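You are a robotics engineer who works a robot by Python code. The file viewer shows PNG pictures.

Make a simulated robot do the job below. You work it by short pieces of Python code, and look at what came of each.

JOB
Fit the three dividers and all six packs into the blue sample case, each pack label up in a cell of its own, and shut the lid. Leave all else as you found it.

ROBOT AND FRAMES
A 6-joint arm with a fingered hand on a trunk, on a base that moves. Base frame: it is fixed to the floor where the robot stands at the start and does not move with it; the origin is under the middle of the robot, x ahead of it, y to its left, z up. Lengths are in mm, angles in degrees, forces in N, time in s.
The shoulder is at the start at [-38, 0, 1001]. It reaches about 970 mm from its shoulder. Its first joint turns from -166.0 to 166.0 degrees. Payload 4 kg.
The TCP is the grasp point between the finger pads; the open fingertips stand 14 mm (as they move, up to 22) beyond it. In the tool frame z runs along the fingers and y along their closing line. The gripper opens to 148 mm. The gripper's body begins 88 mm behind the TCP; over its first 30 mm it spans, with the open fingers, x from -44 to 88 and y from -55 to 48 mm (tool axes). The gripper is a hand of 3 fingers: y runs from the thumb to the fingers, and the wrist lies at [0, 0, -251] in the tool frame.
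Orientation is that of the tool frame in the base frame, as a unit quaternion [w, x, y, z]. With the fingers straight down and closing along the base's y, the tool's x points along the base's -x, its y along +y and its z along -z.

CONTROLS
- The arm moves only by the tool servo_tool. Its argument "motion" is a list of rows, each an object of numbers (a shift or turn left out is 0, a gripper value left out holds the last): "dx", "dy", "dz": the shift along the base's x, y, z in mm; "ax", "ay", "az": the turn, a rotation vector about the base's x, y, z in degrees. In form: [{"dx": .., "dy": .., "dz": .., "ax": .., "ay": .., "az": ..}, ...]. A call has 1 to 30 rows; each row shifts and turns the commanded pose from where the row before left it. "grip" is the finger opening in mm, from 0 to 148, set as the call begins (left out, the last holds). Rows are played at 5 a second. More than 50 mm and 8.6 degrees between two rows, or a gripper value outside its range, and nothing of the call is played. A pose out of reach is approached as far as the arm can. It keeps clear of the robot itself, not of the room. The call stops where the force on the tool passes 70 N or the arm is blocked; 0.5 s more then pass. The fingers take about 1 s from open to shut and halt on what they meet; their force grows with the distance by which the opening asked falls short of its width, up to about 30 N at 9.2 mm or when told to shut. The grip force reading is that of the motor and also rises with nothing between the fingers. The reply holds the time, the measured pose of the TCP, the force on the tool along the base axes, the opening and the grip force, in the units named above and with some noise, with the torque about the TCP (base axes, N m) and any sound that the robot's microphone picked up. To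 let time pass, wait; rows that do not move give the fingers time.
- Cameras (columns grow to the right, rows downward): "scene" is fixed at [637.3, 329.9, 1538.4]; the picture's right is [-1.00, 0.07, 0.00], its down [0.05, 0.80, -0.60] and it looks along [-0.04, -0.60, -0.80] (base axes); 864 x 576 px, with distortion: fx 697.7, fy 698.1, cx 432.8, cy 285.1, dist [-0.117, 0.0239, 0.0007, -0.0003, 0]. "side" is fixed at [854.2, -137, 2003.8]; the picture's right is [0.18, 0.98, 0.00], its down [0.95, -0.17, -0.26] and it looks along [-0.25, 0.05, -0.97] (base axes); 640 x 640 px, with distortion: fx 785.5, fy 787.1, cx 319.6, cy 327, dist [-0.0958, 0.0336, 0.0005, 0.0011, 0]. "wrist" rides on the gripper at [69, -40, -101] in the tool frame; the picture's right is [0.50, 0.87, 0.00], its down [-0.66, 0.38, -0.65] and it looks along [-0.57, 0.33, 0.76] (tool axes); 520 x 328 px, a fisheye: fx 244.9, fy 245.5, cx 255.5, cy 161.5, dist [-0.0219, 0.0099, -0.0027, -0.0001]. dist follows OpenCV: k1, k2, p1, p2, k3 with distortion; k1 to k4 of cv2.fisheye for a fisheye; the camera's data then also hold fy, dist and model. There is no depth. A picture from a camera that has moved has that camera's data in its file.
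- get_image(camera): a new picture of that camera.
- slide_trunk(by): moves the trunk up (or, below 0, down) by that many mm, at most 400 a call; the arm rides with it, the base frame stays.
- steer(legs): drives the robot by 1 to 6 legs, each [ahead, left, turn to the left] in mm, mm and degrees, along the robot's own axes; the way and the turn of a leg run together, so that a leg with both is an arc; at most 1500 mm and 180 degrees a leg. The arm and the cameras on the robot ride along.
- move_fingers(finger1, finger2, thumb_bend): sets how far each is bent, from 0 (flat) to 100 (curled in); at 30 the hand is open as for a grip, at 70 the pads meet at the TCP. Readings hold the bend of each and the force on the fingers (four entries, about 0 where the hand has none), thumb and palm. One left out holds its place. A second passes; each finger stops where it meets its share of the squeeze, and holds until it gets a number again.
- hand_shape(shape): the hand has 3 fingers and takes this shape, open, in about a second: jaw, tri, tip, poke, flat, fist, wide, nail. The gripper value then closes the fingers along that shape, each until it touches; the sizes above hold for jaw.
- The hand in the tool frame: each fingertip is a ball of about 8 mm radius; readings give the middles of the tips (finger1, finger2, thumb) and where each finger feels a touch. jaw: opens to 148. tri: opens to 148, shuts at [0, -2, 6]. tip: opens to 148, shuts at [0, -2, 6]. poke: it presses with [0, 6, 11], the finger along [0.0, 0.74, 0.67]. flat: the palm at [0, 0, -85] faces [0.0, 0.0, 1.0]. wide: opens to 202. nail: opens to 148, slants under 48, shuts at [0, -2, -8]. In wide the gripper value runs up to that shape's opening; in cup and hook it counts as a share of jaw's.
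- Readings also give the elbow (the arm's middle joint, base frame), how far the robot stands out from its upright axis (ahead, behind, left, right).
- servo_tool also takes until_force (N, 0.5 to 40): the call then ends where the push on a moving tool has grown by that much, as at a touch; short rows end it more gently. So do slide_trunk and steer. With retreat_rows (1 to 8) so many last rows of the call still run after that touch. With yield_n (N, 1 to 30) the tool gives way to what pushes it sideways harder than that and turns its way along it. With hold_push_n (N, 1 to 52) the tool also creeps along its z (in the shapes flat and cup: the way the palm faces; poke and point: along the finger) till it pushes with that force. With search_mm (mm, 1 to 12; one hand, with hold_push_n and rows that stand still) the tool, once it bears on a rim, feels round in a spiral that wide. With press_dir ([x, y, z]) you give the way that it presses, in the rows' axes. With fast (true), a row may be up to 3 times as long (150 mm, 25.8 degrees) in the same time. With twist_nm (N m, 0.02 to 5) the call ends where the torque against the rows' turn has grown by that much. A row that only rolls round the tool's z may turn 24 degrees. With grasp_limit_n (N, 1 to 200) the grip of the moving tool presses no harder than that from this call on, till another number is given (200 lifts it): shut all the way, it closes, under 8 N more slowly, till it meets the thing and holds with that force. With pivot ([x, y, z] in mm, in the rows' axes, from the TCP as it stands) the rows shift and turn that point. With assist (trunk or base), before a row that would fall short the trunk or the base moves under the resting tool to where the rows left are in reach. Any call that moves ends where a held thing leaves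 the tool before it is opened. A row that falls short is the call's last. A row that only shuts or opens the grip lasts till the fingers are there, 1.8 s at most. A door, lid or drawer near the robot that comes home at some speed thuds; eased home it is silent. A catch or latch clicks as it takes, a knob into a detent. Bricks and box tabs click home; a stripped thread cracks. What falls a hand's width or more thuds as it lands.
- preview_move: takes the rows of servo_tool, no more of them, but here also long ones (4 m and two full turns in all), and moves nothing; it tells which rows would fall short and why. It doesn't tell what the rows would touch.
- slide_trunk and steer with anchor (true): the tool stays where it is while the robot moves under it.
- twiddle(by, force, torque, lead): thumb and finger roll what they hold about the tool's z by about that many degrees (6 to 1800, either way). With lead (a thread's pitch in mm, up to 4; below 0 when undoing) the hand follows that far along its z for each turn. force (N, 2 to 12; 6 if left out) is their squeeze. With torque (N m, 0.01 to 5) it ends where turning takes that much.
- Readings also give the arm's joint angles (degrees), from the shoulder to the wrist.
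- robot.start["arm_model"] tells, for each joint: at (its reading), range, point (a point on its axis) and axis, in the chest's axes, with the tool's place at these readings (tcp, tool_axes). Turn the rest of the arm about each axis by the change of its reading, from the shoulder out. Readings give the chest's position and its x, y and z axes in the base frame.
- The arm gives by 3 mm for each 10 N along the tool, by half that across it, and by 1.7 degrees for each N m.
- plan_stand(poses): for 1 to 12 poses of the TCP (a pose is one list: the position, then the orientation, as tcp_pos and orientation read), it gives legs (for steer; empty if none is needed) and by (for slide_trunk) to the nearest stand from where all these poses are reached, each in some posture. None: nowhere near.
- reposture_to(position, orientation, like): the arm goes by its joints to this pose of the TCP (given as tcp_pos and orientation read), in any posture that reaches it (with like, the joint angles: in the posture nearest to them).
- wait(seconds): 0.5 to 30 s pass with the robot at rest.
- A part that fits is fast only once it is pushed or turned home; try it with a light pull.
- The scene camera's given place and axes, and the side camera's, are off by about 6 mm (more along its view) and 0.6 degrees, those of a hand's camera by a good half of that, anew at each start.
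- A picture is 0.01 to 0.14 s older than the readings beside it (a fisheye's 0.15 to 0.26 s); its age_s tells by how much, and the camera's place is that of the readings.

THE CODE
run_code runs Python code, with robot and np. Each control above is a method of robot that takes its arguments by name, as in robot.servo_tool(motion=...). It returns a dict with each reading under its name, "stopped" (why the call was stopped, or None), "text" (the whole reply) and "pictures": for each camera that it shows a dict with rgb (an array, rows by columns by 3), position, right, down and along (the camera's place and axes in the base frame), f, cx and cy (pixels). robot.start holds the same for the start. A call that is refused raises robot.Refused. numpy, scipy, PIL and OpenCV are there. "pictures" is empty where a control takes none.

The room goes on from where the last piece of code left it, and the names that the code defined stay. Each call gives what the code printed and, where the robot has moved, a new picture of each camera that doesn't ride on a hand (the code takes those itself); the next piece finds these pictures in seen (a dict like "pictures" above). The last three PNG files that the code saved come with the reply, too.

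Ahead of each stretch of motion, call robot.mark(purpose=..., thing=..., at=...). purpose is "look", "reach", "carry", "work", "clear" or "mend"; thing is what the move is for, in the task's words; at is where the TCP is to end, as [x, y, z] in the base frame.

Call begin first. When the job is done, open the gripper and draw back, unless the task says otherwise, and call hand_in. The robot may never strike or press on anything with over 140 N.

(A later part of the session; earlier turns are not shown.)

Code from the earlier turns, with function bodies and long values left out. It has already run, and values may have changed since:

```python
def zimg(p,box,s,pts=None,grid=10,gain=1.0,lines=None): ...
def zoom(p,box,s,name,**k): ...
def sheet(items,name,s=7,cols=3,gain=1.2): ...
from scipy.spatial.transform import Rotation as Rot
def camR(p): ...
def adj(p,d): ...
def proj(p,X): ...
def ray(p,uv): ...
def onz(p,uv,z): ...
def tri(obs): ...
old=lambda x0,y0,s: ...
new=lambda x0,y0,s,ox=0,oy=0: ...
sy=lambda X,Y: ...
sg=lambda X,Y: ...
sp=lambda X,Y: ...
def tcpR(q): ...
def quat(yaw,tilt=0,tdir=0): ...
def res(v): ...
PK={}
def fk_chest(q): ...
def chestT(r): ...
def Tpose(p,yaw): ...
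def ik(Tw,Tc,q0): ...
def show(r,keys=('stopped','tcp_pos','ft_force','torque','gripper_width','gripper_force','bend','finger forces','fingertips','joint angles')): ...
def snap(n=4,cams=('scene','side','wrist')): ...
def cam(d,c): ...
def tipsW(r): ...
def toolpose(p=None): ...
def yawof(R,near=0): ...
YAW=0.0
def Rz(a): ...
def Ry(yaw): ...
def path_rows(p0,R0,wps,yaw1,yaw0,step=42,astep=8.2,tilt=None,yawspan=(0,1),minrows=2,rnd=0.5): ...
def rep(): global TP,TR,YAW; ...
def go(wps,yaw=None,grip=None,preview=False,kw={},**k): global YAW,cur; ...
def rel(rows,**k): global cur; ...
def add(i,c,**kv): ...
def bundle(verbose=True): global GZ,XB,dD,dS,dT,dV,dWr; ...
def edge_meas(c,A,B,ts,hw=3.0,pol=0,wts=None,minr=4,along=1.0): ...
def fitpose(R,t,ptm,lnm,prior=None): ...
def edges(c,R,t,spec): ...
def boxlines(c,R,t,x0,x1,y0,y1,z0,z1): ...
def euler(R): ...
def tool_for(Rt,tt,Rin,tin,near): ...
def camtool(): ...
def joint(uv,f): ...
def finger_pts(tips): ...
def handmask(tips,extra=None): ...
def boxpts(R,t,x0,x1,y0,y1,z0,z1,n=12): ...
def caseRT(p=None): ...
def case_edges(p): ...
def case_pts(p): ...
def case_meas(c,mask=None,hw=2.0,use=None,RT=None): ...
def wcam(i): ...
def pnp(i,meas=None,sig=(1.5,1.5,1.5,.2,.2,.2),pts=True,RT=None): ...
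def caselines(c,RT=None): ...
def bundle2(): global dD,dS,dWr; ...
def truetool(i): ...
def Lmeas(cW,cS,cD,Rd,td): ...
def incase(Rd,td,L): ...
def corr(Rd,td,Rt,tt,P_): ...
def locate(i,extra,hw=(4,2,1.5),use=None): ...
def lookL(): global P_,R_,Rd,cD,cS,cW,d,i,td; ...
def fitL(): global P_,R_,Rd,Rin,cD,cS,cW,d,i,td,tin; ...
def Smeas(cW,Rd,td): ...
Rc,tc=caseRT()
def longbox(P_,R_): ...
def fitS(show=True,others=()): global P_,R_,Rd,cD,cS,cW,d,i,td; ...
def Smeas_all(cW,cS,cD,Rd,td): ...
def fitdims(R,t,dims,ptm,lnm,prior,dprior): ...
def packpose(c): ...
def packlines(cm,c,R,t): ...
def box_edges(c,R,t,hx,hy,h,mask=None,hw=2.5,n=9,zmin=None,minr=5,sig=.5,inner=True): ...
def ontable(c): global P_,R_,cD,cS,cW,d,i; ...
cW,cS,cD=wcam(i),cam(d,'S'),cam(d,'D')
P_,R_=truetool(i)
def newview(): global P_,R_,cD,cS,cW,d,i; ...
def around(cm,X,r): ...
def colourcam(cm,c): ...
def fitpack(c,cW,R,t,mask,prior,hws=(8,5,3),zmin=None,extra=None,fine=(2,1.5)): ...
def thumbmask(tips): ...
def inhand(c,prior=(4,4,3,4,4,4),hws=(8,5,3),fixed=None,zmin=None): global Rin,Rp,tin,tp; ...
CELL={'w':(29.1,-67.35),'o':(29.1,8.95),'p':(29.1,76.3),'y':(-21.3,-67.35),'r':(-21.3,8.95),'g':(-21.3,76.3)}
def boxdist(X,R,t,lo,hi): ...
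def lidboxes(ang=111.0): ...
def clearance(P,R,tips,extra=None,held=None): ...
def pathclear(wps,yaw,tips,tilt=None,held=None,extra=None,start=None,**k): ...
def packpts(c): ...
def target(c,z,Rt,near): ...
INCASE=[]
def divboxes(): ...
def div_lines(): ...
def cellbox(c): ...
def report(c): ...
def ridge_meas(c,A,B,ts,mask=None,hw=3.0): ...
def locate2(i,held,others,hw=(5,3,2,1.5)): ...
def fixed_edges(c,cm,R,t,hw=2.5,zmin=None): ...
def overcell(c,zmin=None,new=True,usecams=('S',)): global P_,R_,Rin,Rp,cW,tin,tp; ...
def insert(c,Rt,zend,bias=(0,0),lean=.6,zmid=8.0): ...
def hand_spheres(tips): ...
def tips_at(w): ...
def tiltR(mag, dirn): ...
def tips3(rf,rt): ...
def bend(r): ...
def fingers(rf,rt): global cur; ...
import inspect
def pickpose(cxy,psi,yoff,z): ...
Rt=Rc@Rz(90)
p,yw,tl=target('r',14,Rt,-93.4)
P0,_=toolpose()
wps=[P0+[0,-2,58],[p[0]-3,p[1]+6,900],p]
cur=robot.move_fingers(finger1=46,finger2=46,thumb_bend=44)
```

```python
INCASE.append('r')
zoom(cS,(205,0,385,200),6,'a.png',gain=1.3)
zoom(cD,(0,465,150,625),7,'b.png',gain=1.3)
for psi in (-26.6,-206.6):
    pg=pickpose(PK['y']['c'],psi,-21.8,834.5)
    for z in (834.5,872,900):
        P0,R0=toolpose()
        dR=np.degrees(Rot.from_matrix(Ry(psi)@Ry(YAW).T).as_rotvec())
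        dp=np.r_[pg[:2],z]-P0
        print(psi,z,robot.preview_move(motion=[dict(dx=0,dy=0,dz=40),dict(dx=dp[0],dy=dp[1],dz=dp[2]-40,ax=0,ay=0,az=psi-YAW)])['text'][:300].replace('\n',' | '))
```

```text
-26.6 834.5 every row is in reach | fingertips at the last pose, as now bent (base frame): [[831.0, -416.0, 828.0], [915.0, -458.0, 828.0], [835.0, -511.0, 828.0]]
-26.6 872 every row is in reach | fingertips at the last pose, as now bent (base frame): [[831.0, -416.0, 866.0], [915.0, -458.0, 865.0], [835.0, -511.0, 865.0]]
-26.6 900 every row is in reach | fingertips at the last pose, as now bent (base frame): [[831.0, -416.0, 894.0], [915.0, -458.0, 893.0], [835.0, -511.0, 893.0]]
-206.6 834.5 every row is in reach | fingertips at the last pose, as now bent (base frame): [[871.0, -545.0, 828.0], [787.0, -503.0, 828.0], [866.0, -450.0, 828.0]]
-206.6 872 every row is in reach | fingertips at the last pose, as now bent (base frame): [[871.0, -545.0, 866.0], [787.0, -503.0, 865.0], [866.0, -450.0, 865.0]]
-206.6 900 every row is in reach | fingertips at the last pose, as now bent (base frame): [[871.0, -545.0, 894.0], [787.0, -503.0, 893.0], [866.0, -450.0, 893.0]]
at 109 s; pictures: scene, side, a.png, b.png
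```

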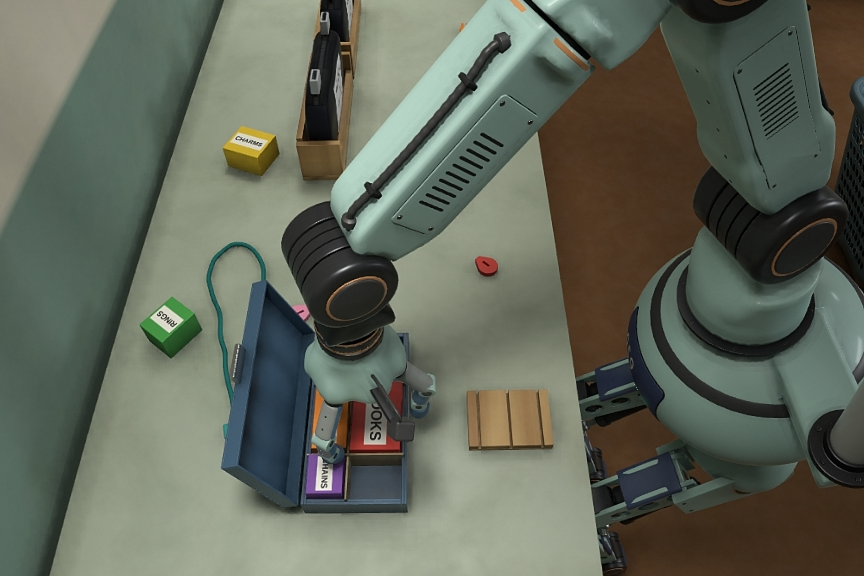

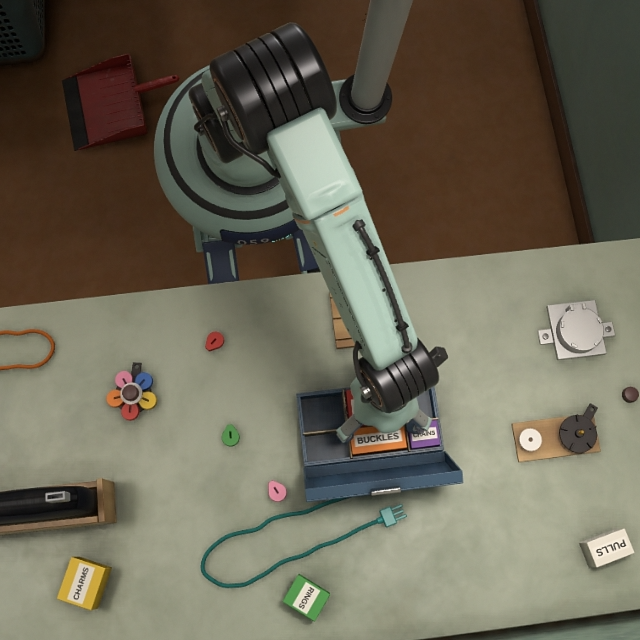

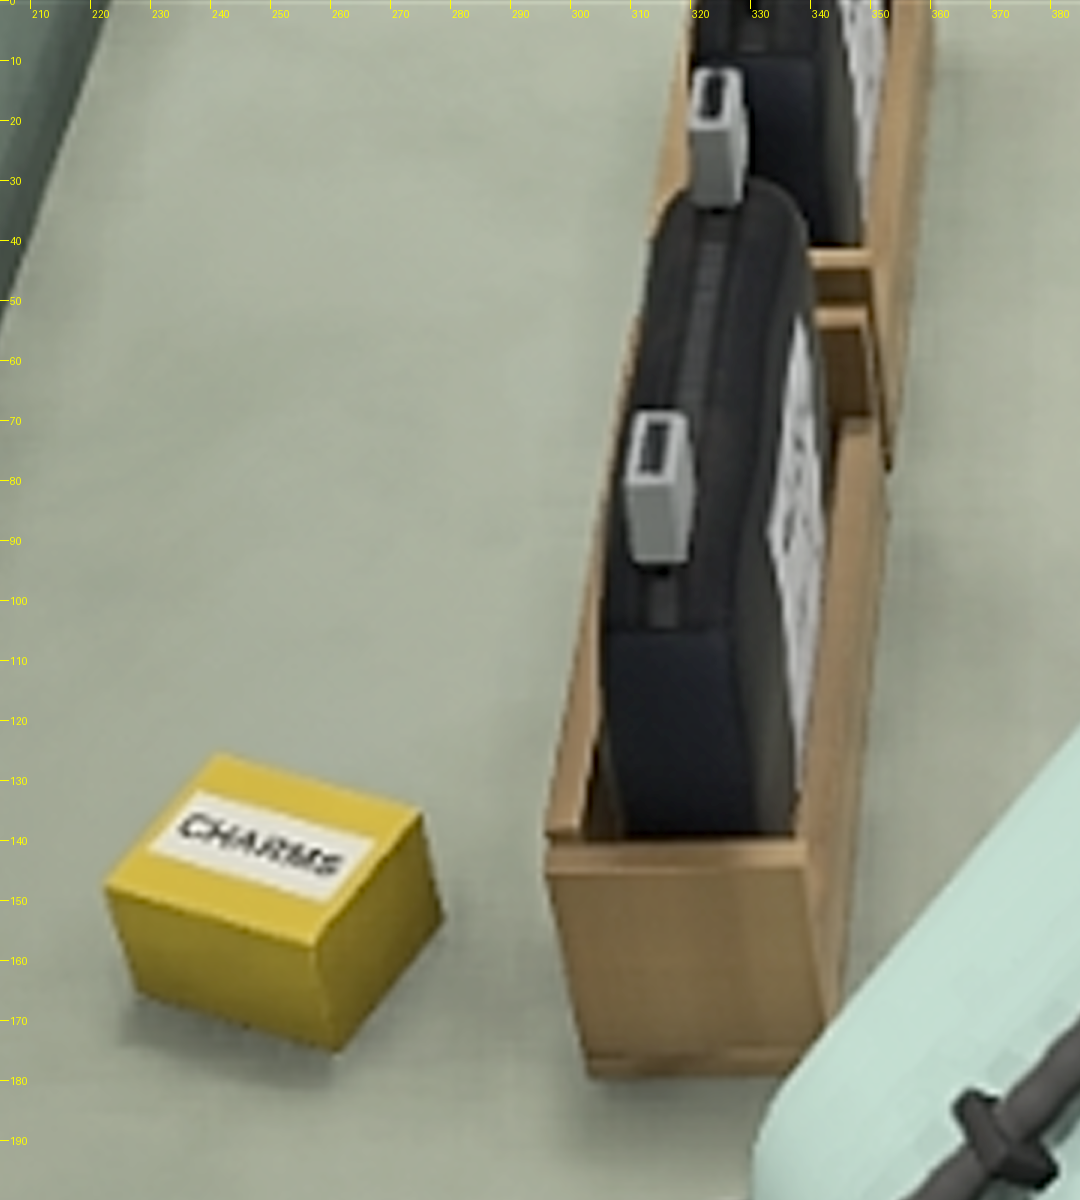

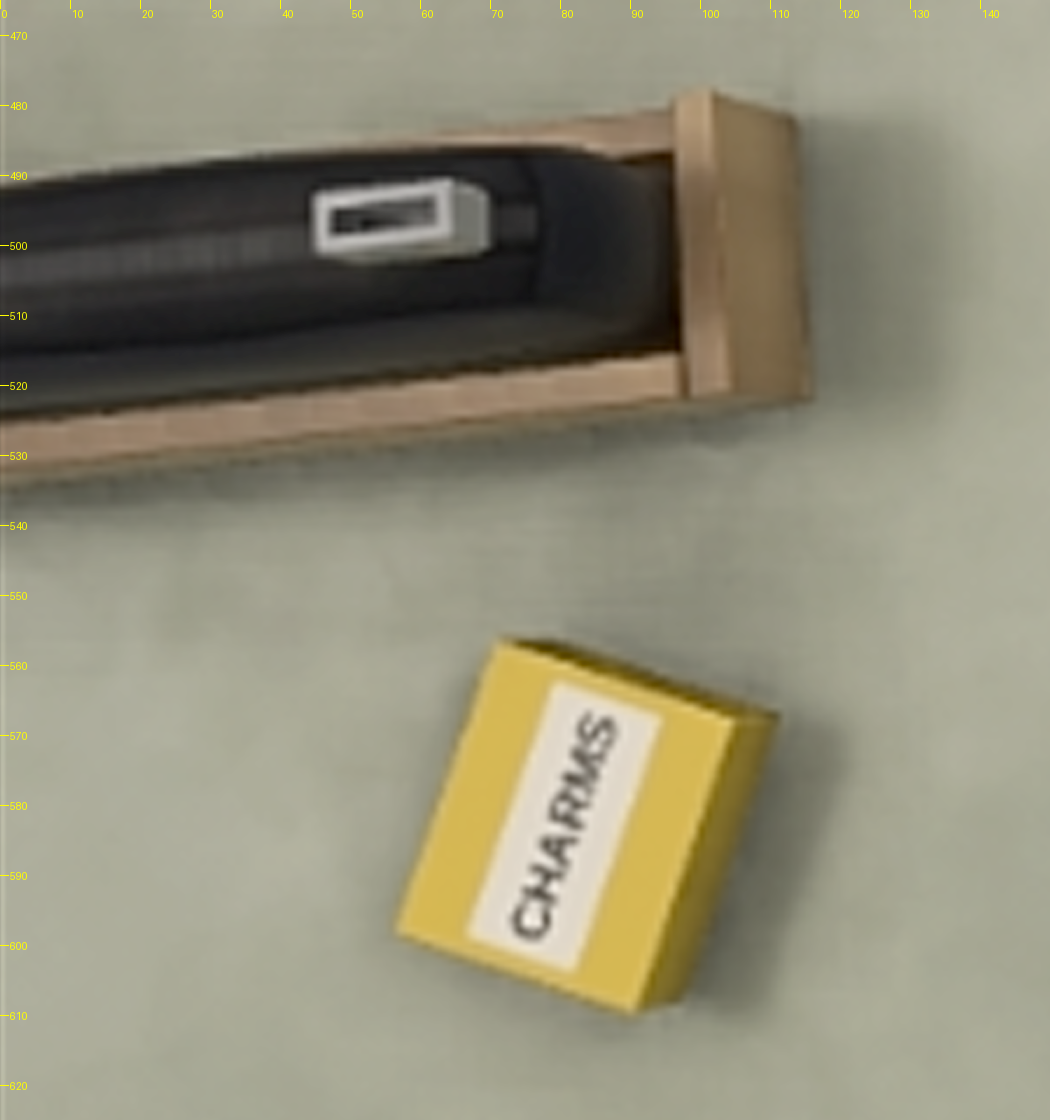

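```python
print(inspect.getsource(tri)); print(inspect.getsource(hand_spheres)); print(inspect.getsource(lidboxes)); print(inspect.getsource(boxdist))
for n,a,b in [('tray near +x top',(296,145.5),(104,521.5)),('tray near -x top',(339,144),(101.5,477.5)),('tray +x bottom',(303,179.5),(116,522)),('slider top +y,+x',(309,81),(65,499.5)),('slider top -y,-x',(319,68.5),(44.5,492)),('pouch top end +x',(306,105.5),(76,507)),('pouch top end -x',(326,104.5),(75,487.5))]:
    print(n,tri([cS,cD],[a,b]))
```

```text
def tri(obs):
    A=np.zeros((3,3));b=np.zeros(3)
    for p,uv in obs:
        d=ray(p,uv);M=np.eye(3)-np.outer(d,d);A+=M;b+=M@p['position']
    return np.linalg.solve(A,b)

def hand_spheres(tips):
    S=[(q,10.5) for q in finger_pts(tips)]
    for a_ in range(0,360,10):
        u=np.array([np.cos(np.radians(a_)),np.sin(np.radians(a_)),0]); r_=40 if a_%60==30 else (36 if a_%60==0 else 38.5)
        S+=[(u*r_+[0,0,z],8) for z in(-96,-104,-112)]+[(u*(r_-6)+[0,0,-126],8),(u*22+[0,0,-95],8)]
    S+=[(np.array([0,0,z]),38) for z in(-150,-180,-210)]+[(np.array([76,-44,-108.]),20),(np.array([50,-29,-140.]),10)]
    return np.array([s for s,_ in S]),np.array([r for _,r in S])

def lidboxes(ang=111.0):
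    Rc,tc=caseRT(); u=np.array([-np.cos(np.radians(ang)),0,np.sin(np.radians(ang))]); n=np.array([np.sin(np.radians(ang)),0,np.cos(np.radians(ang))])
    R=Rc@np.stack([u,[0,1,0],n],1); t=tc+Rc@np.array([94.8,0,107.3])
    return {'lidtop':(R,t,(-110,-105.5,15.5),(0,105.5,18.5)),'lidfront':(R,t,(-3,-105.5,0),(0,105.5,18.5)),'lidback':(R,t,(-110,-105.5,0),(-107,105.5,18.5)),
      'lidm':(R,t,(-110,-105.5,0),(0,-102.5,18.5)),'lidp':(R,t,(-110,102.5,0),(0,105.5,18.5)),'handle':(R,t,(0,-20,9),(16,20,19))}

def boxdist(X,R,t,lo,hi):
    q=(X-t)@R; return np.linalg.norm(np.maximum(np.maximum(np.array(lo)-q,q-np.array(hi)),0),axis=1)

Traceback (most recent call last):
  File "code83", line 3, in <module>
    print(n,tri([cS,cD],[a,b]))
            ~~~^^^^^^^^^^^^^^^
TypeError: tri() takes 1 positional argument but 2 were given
at 109 s; pictures: none, as the robot has not moved
```

```python
for n,a,b in [('tray near +x top',(296,145.5),(104,521.5)),('tray near -x top',(339,144),(101.5,477.5)),('tray +x bottom',(303,179.5),(116,522)),('slider top +y,+x',(309,81),(65,499.5)),('slider top -y,-x',(319,68.5),(44.5,492)),('pouch top end +x',(306,105.5),(76,507)),('pouch top end -x',(326,104.5),(75,487.5))]:
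    print(n,tri([(cS,a),(cD,b)]).round(1))
print(onz(cD,(0,531),863))
```

```text
tray near +x top [ 772.5 -430.2  865.8]
tray near -x top [ 710.9 -426.3  867.4]
tray +x bottom [ 772.  -429.3  799.6]
slider top +y,+x [ 742.2 -454.9  956.6]
slider top -y,-x [ 728.9 -480.6  957.7]
pouch top end +x [ 751.2 -452.5  918. ]
pouch top end -x [ 724.1 -451.3  918.3]
[ 761.57552216 -581.66183078  863.        ]
at 109 s; pictures: none, as the robot has not moved
```

```python
Rtr=Rz(-3.9); ttr=np.array([741.7,-428.2,0])
TRAY={'tray':(Rtr,ttr,(-31,-420,799),(31,0,867)),'pouch':(Rtr,ttr,(-21,-420,799),(21,-10,925)),'slider':(Rtr,ttr,(-11,-200,900),(6,-24,958))}
psi=-26.6; pg=pickpose(PK['y']['c'],psi,-21.8,834.5); print(pg)
wps=[[680,-24,895],[690,-190,905],[850,-340,905],[pg[0]+2,pg[1]+4,895],[pg[0],pg[1],872]]
pathclear(wps,psi,np.array(cur['fingertips']),extra=TRAY,yawspan=(0.25,0.9))
print(clearance(pg,Ry(psi),tips3(31,62),TRAY))
rows=go(wps,psi,preview=True,yawspan=(0.25,0.9))
```

```text
[ 860.75967333 -462.00218534  834.5       ]
15 rows; least room {'lidtop': 36.2, 'lidfront': 31.3, 'lidback': 35.6, 'lidm': 23.3, 'lidp': 54.5, 'handle': 63.5, 'tray': 44.5, 'pouch': 36.5, 'slider': 15.6}
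{'lidtop': 270.4, 'lidfront': 271.7, 'lidback': 281.0, 'lidm': 270.4, 'lidp': 475.1, 'handle': 355.2, 'tray': 50.0, 'pouch': 1.8, 'slider': 8.0}
15 every row is in reach
fingertips at the last pose, as now bent (base frame): [[831.0, -416.0, 866.0], [915.0, -458.0, 864.0], [835.0, -511.0, 866.0]]
at 109 s; pictures: scene, side
```

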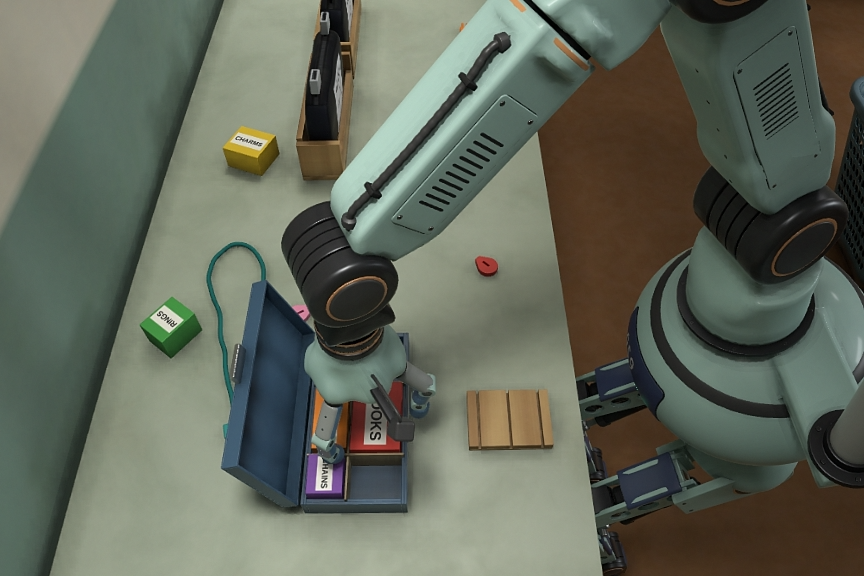

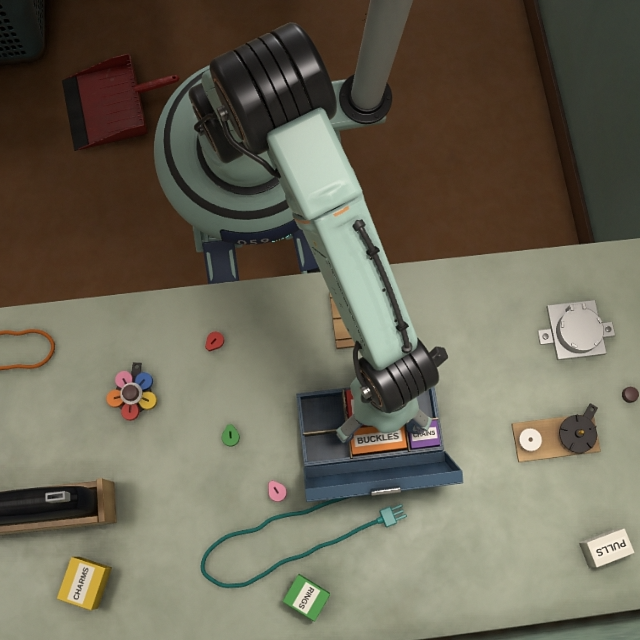

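```python
robot.mark(purpose='reach',thing='CHARMS pack',at=[861,-462,835])
go(wps,psi,yawspan=(0.25,0.9))
fingers(31,62)
newview(); Rp,tp=ontable('y')
zoom(cS,(205,0,385,200),5,'b.png',gain=1.3)
```

```text
t 112.8 stop: None | TP [ 859.29 -462.03  871.67] yaw -26.61 ztilt [-0.22  0.21] | read [859.9, -460.8, 870.8] F [-0.5, -0.7, 0.8] T [0.01, 0.01, 0.02] w 79.6 gf 0.2
   tips [[45.7, 25.4, 6.0], [-45.3, 26.4, 6.5], [-0.2, -56.1, 5.1]] bend [46.0, 46.0, 44.0] ff [0.0, 0.1, 0.0, 0.0, 0.0, 0.0] q [28.9, 53.2, 0.0, 35.3, 5.6, 82.0, -92.4]
   >> ["joints allow a turn about the tool's z of: [260.0, -80.0]"]
t 114.0 stop: None | TP [ 859.46 -461.68  871.92] yaw -26.65 ztilt [-0.19  0.16] | read [860.1, -460.5, 871.0] F [0.04, -0.03, 0.2] T [-0.01, -0.03, 0.02] w 72.8 gf 0.0
   tips [[29.7, 17.6, 6.2], [-28.7, 17.2, 5.9], [-0.2, -64.8, 5.4]] bend [56.0, 56.0, 41.0] ff [0.1, 0.1, 0.1, 0.0, 0.1, 0.0] q [28.9, 53.2, 0.0, 35.4, 5.5, 81.9, -92.3]
pack n 62 rms 0.39 sd [0.11 0.08 0.21 0.05 0.05 0.2 ]
pack at [ 849.7  -482.97  799.32] [153.28  -0.01   0.  ] was [ 851.  -481.5] 153.4
at 114 s; pictures: scene, side, a.png, b.png
```

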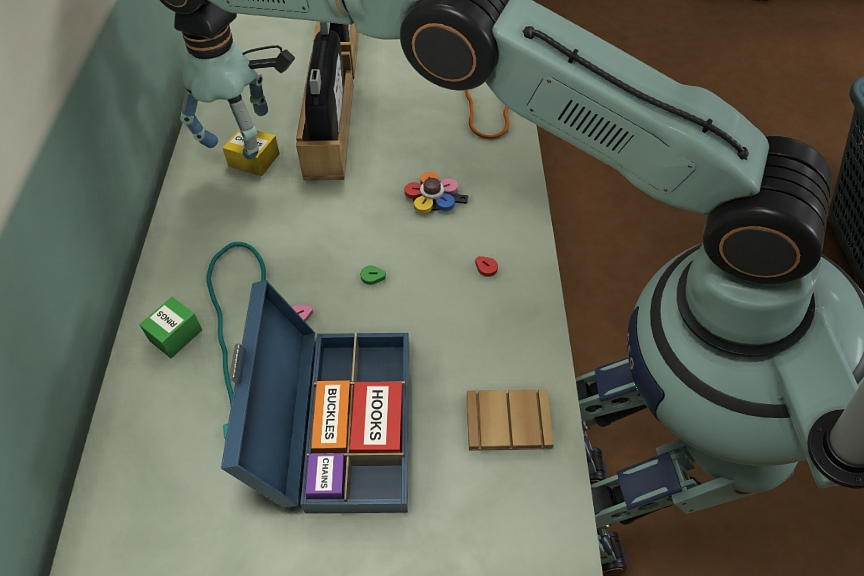

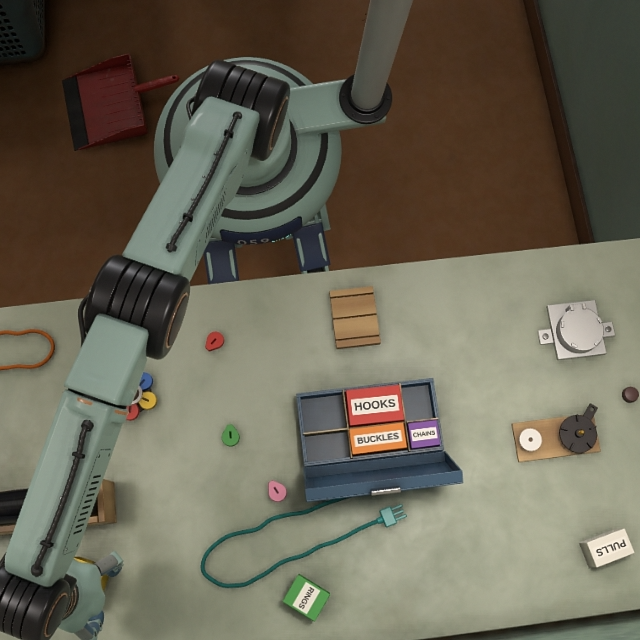

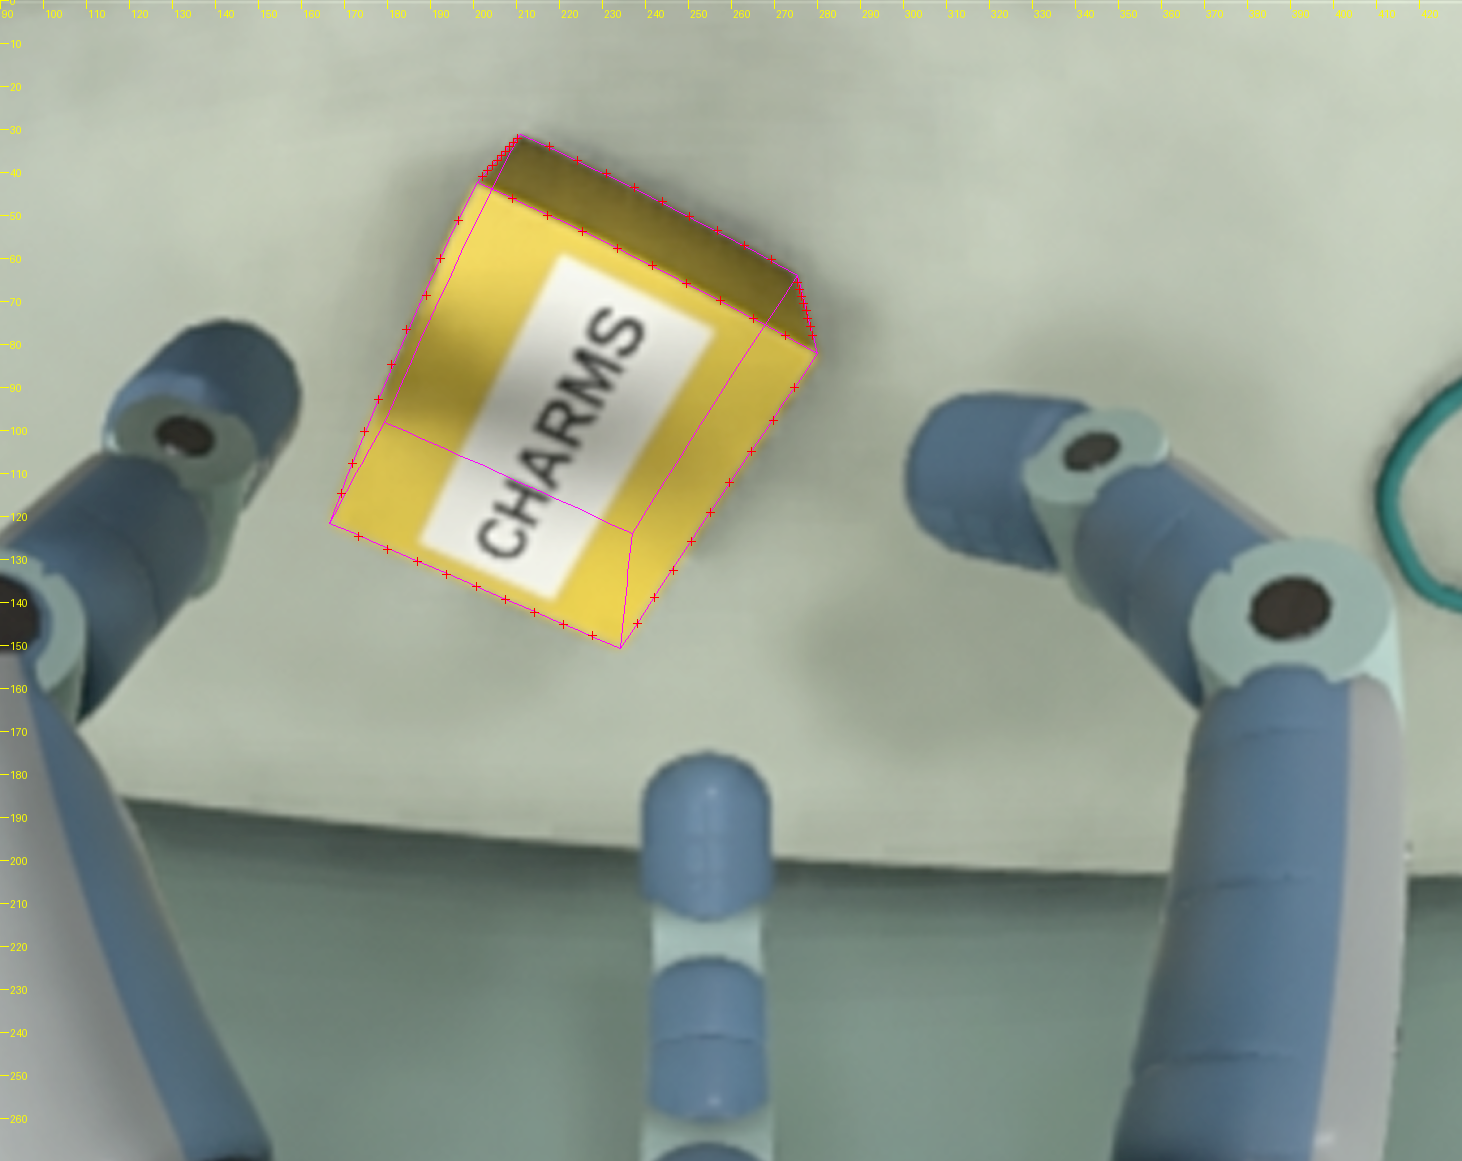

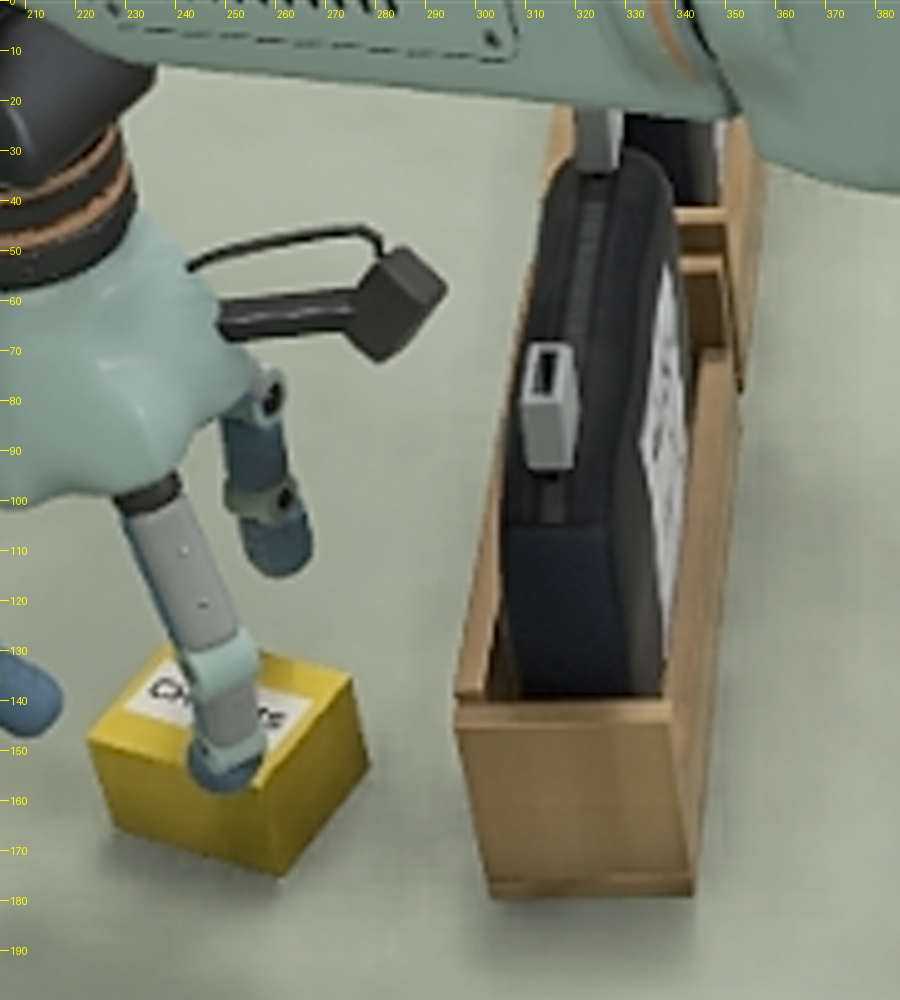

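```python
psi=euler(Rp)[0]-180
pg=pickpose(tp,psi,-22.3,834.5); print(pg)
go([[pg[0],pg[1],855],pg],psi,step=16,kw=dict(until_force=4))
if not cur['stopped']:
    cur=robot.move_fingers(finger1=71,finger2=71,thumb_bend=46.5); rep()
    newview(); Rin=R_.T@Rp; tin=R_.T@(tp-P_); print(tin)
    tin[1]=cur['fingertips'][2][1]+5.7+PK['y']['W']/2 if 'W' in PK['y'] else cur['fingertips'][2][1]+5.7+53.1/2
    ln=inhand('y',prior=(2,2,1.5,2,2,2),hws=(5,3))
    zoom(cW,(60,0,460,280),3.6,'a.png',gain=1.3,lines=packlines(cW,'y',Rp,tp),pts=[q[1] for q in ln])
```

```text
[ 859.72674578 -463.04674334  834.5       ]
t 116.0 stop: None | TP [ 860.25 -462.87  834.09] yaw -26.63 ztilt [ 0.32 -0.25] | read [859.5, -461.3, 834.9] F [0.0, -0.3, 0.1] T [0.01, 0.0, 0.01] w 70.3 gf 0.1
   tips [[28.2, 15.7, 5.3], [-28.2, 16.0, 6.5], [-0.2, -64.8, 5.4]] bend [57.0, 57.0, 41.0] ff [0.0, 0.1, 0.0, 0.0, 0.0, 0.1] q [28.6, 53.7, 0.0, 40.4, 5.3, 75.8, -92.5]
   >> ["joints allow a turn about the tool's z of: [260.0, -80.0]"]
t 117.2 stop: None | TP [ 859.67 -463.66  834.92] yaw -26.60 ztilt [ 0.27 -0.26] | read [859.5, -462.3, 835.7] F [0.08, -0.06, 0.27] T [0.01, 0.0, 0.0] w 54.6 gf 3.4
   tips [[22.3, 13.5, 10.7], [-22.0, 14.3, 10.4], [-0.6, -52.6, 4.9]] bend [59.0, 59.0, 46.0] ff [1.6, 1.6, 0.1, 0.0, 3.8, 0.0] q [28.6, 53.7, 0.0, 40.3, 5.3, 75.8, -92.5]
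   >> ['touch: [[21.6, 7.1, 9.4], [-23.0, 7.0, 9.3], [0.2, -45.7, 5.4]]']
[  0.49419708 -21.65538244  35.64194225]
pack n 59 rms 0.46 sd [0.15 0.2  0.18 0.36 0.21 0.2 ]
in tool [  0.39 -19.6   35.32] pack euler [153.34  -0.23   1.05] at [ 850.72 -481.17  799.64]
at 117 s; pictures: scene, side, a.png
```

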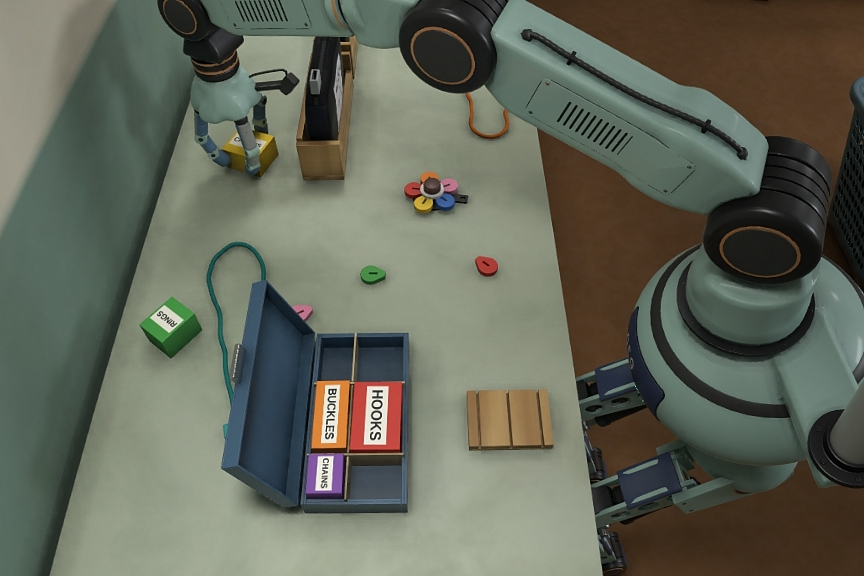

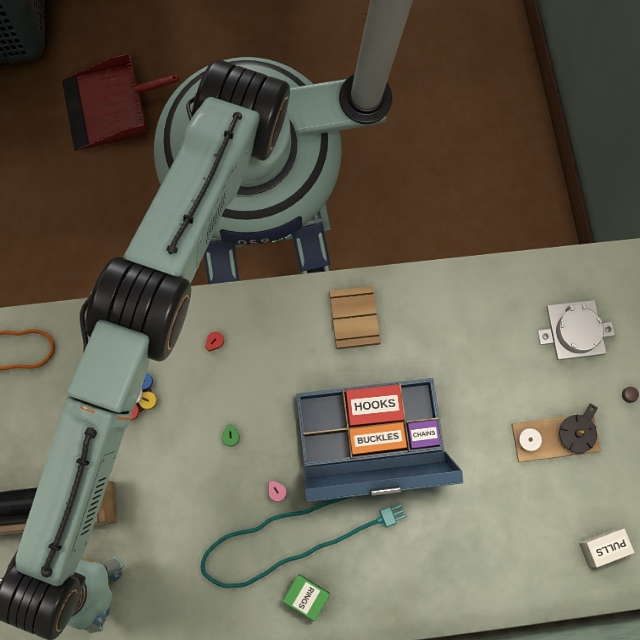

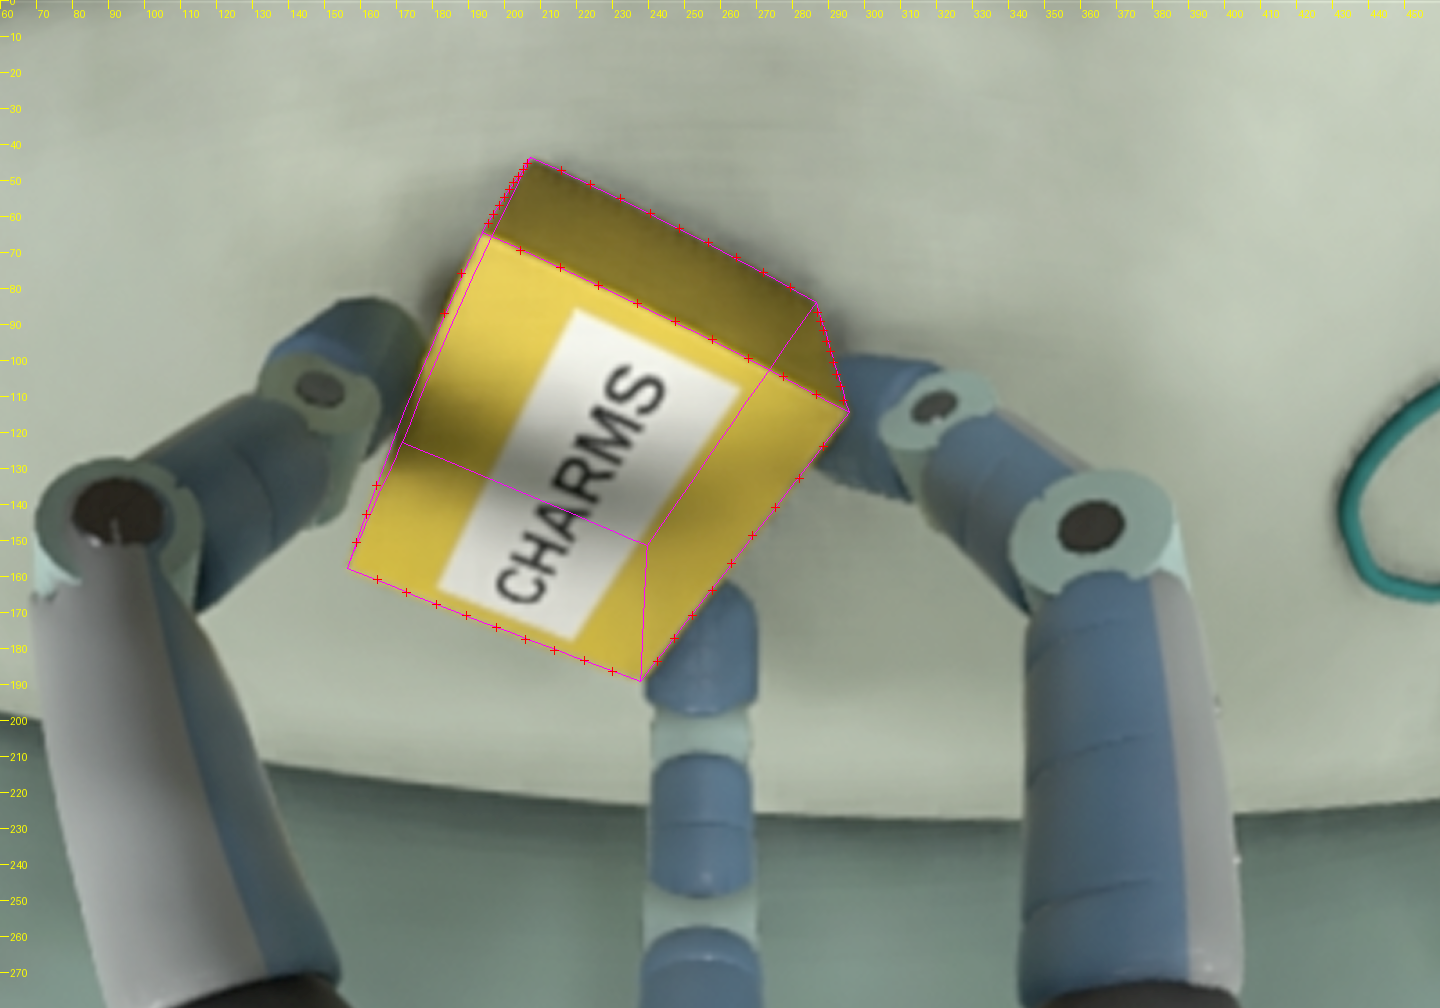

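```python
cur=robot.move_fingers(thumb_bend=49.5); rep()
newview(); tin[1]=cur['fingertips'][2][1]+6.2+53.1/2
ln=inhand('y',prior=(2,2,1.5,2,2,2),hws=(5,3))
Rt=Rc@Rz(90)
p,yw,tl=target('y',15,Rt,-93.4); print(p,yw,tl)
P0,_=toolpose()
wps=[P0+[2,3,45],[850,-350,895],[680,-215,900],[p[0]-2,p[1]-6,900],p]
held=(packpts('y')-P_)@R_ if False else None
L,W=61.1,53.1
held=np.array([Rin@[a*L/2,b*W/2,h]+tin for a in(-1,0,1) for b in(-1,0,1) for h in(0,36)])
pathclear(wps,yw,np.array(cur['fingertips']),tl,held=held,extra=TRAY,yawspan=(0.15,0.8))
rows=go(wps,yw,tilt=tl,preview=True,yawspan=(0.15,0.8))
```

```text
t 118.1 stop: None | TP [ 859.66 -463.59  835.22] yaw -26.60 ztilt [ 0.27 -0.28] | read [859.4, -462.3, 836.0] F [-0.26, -1.07, 1.85] T [0.0, 0.01, 0.0] w 52.9 gf 8.3
   tips [[22.0, 16.0, 10.6], [-21.5, 15.8, 11.2], [0.1, -49.0, 5.1]] bend [59.0, 59.0, 47.0] ff [4.1, 3.9, 0.1, 0.1, 9.1, 0.0] q [28.6, 53.7, 0.0, 40.3, 5.3, 75.8, -92.5]
   >> ['touch: [[22.1, 10.4, 10.7], [-20.7, 9.9, 10.2], [0.5, -43.0, 6.0]]']
pack n 57 rms 0.64 sd [0.19 0.14 0.22 0.44 0.23 0.23]
in tool [  0.4  -17.26  34.96] pack euler [153.52  -0.2    2.59] at [ 851.73 -479.01  800.29]
[681.10184918 -95.99499151 877.211091  ] -93.53836778266532 [-0.70685767 -2.42586339  0.01195705]
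15 rows; least room {'lidtop': 59.4, 'lidfront': 57.3, 'lidback': 45.8, 'lidm': 45.7, 'lidp': 129.4, 'handle': 74.1, 'tray': 33.7, 'pouch': 5.5, 'slider': 6.7}
15 every row is in reach
fingertips at the last pose, as now bent (base frame): [[700.0, -74.0, 867.0], [697.0, -117.0, 866.0], [633.0, -92.0, 869.0]]
at 118 s; pictures: scene, side
```

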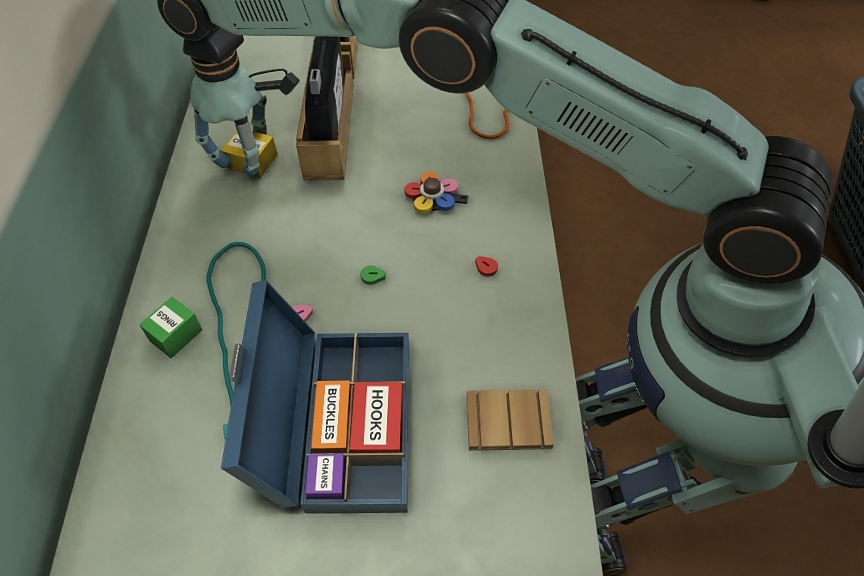

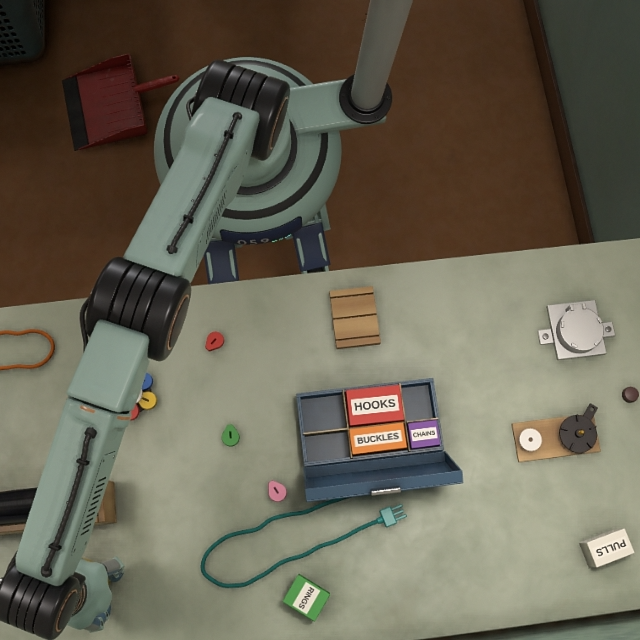

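```python
robot.mark(purpose='carry',thing='CHARMS pack',at=[681,-96,852])
go(wps,yw,tilt=tl,yawspan=(0.15,0.8))
overcell('y')
```

```text
t 121.6 stop: None | TP [681.08 -94.63 875.5 ] yaw -93.65 ztilt [ 2.38 -0.42] | read [682.3, -94.0, 876.3] F [0.0, 0.0, 0.6] T [0.0, -0.03, -0.03] w 52.9 gf 8.2
   tips [[22.0, 16.0, 10.6], [-21.5, 15.8, 11.2], [-0.4, -47.8, 5.4]] bend [58.0, 59.0, 47.0] ff [4.2, 4.0, 0.0, 0.1, 8.2, 0.1] q [-6.7, 8.2, 0.0, 114.9, -2.8, 43.5, 12.4]
   >> ['touch: [[22.8, 9.7, 10.3], [-21.4, 10.4, 10.3], [0.4, -42.7, 5.8]]', "joints allow a turn about the tool's z of: [160.0, -180.0]"]
pack n 49 rms 0.71 sd [0.2  0.11 0.22 0.38 0.45 0.25]
in tool [  1.03 -17.    34.7 ] pack euler [87.45 -2.06  0.23] at [665.64 -92.78 840.12]
view 47 n 8 rms 0.51 dV [-0.28  0.92  0.07 -0.03  0.   -0.01] sd [0.61 0.65 1.22]
pack bottom in case frame [-21.04 -66.01  14.18] off cell [0.26 1.34] yaw 90.85 lean(x,y) [ 0.25 -2.02]
pack n 101 rms 0.91 sd [0.15 0.11 0.2  0.29 0.19 0.18]
in tool [  0.8  -17.17  34.92] pack euler [87.19 -0.37  0.5 ] at [665.55 -93.87 840.49]
pack bottom in case frame [-21.21 -66.24  13.96] off cell [0.09 1.11] yaw 90.58 lean(x,y) [ 0.5  -0.37]
at 122 s; pictures: scene, side, a.png, b.png
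```

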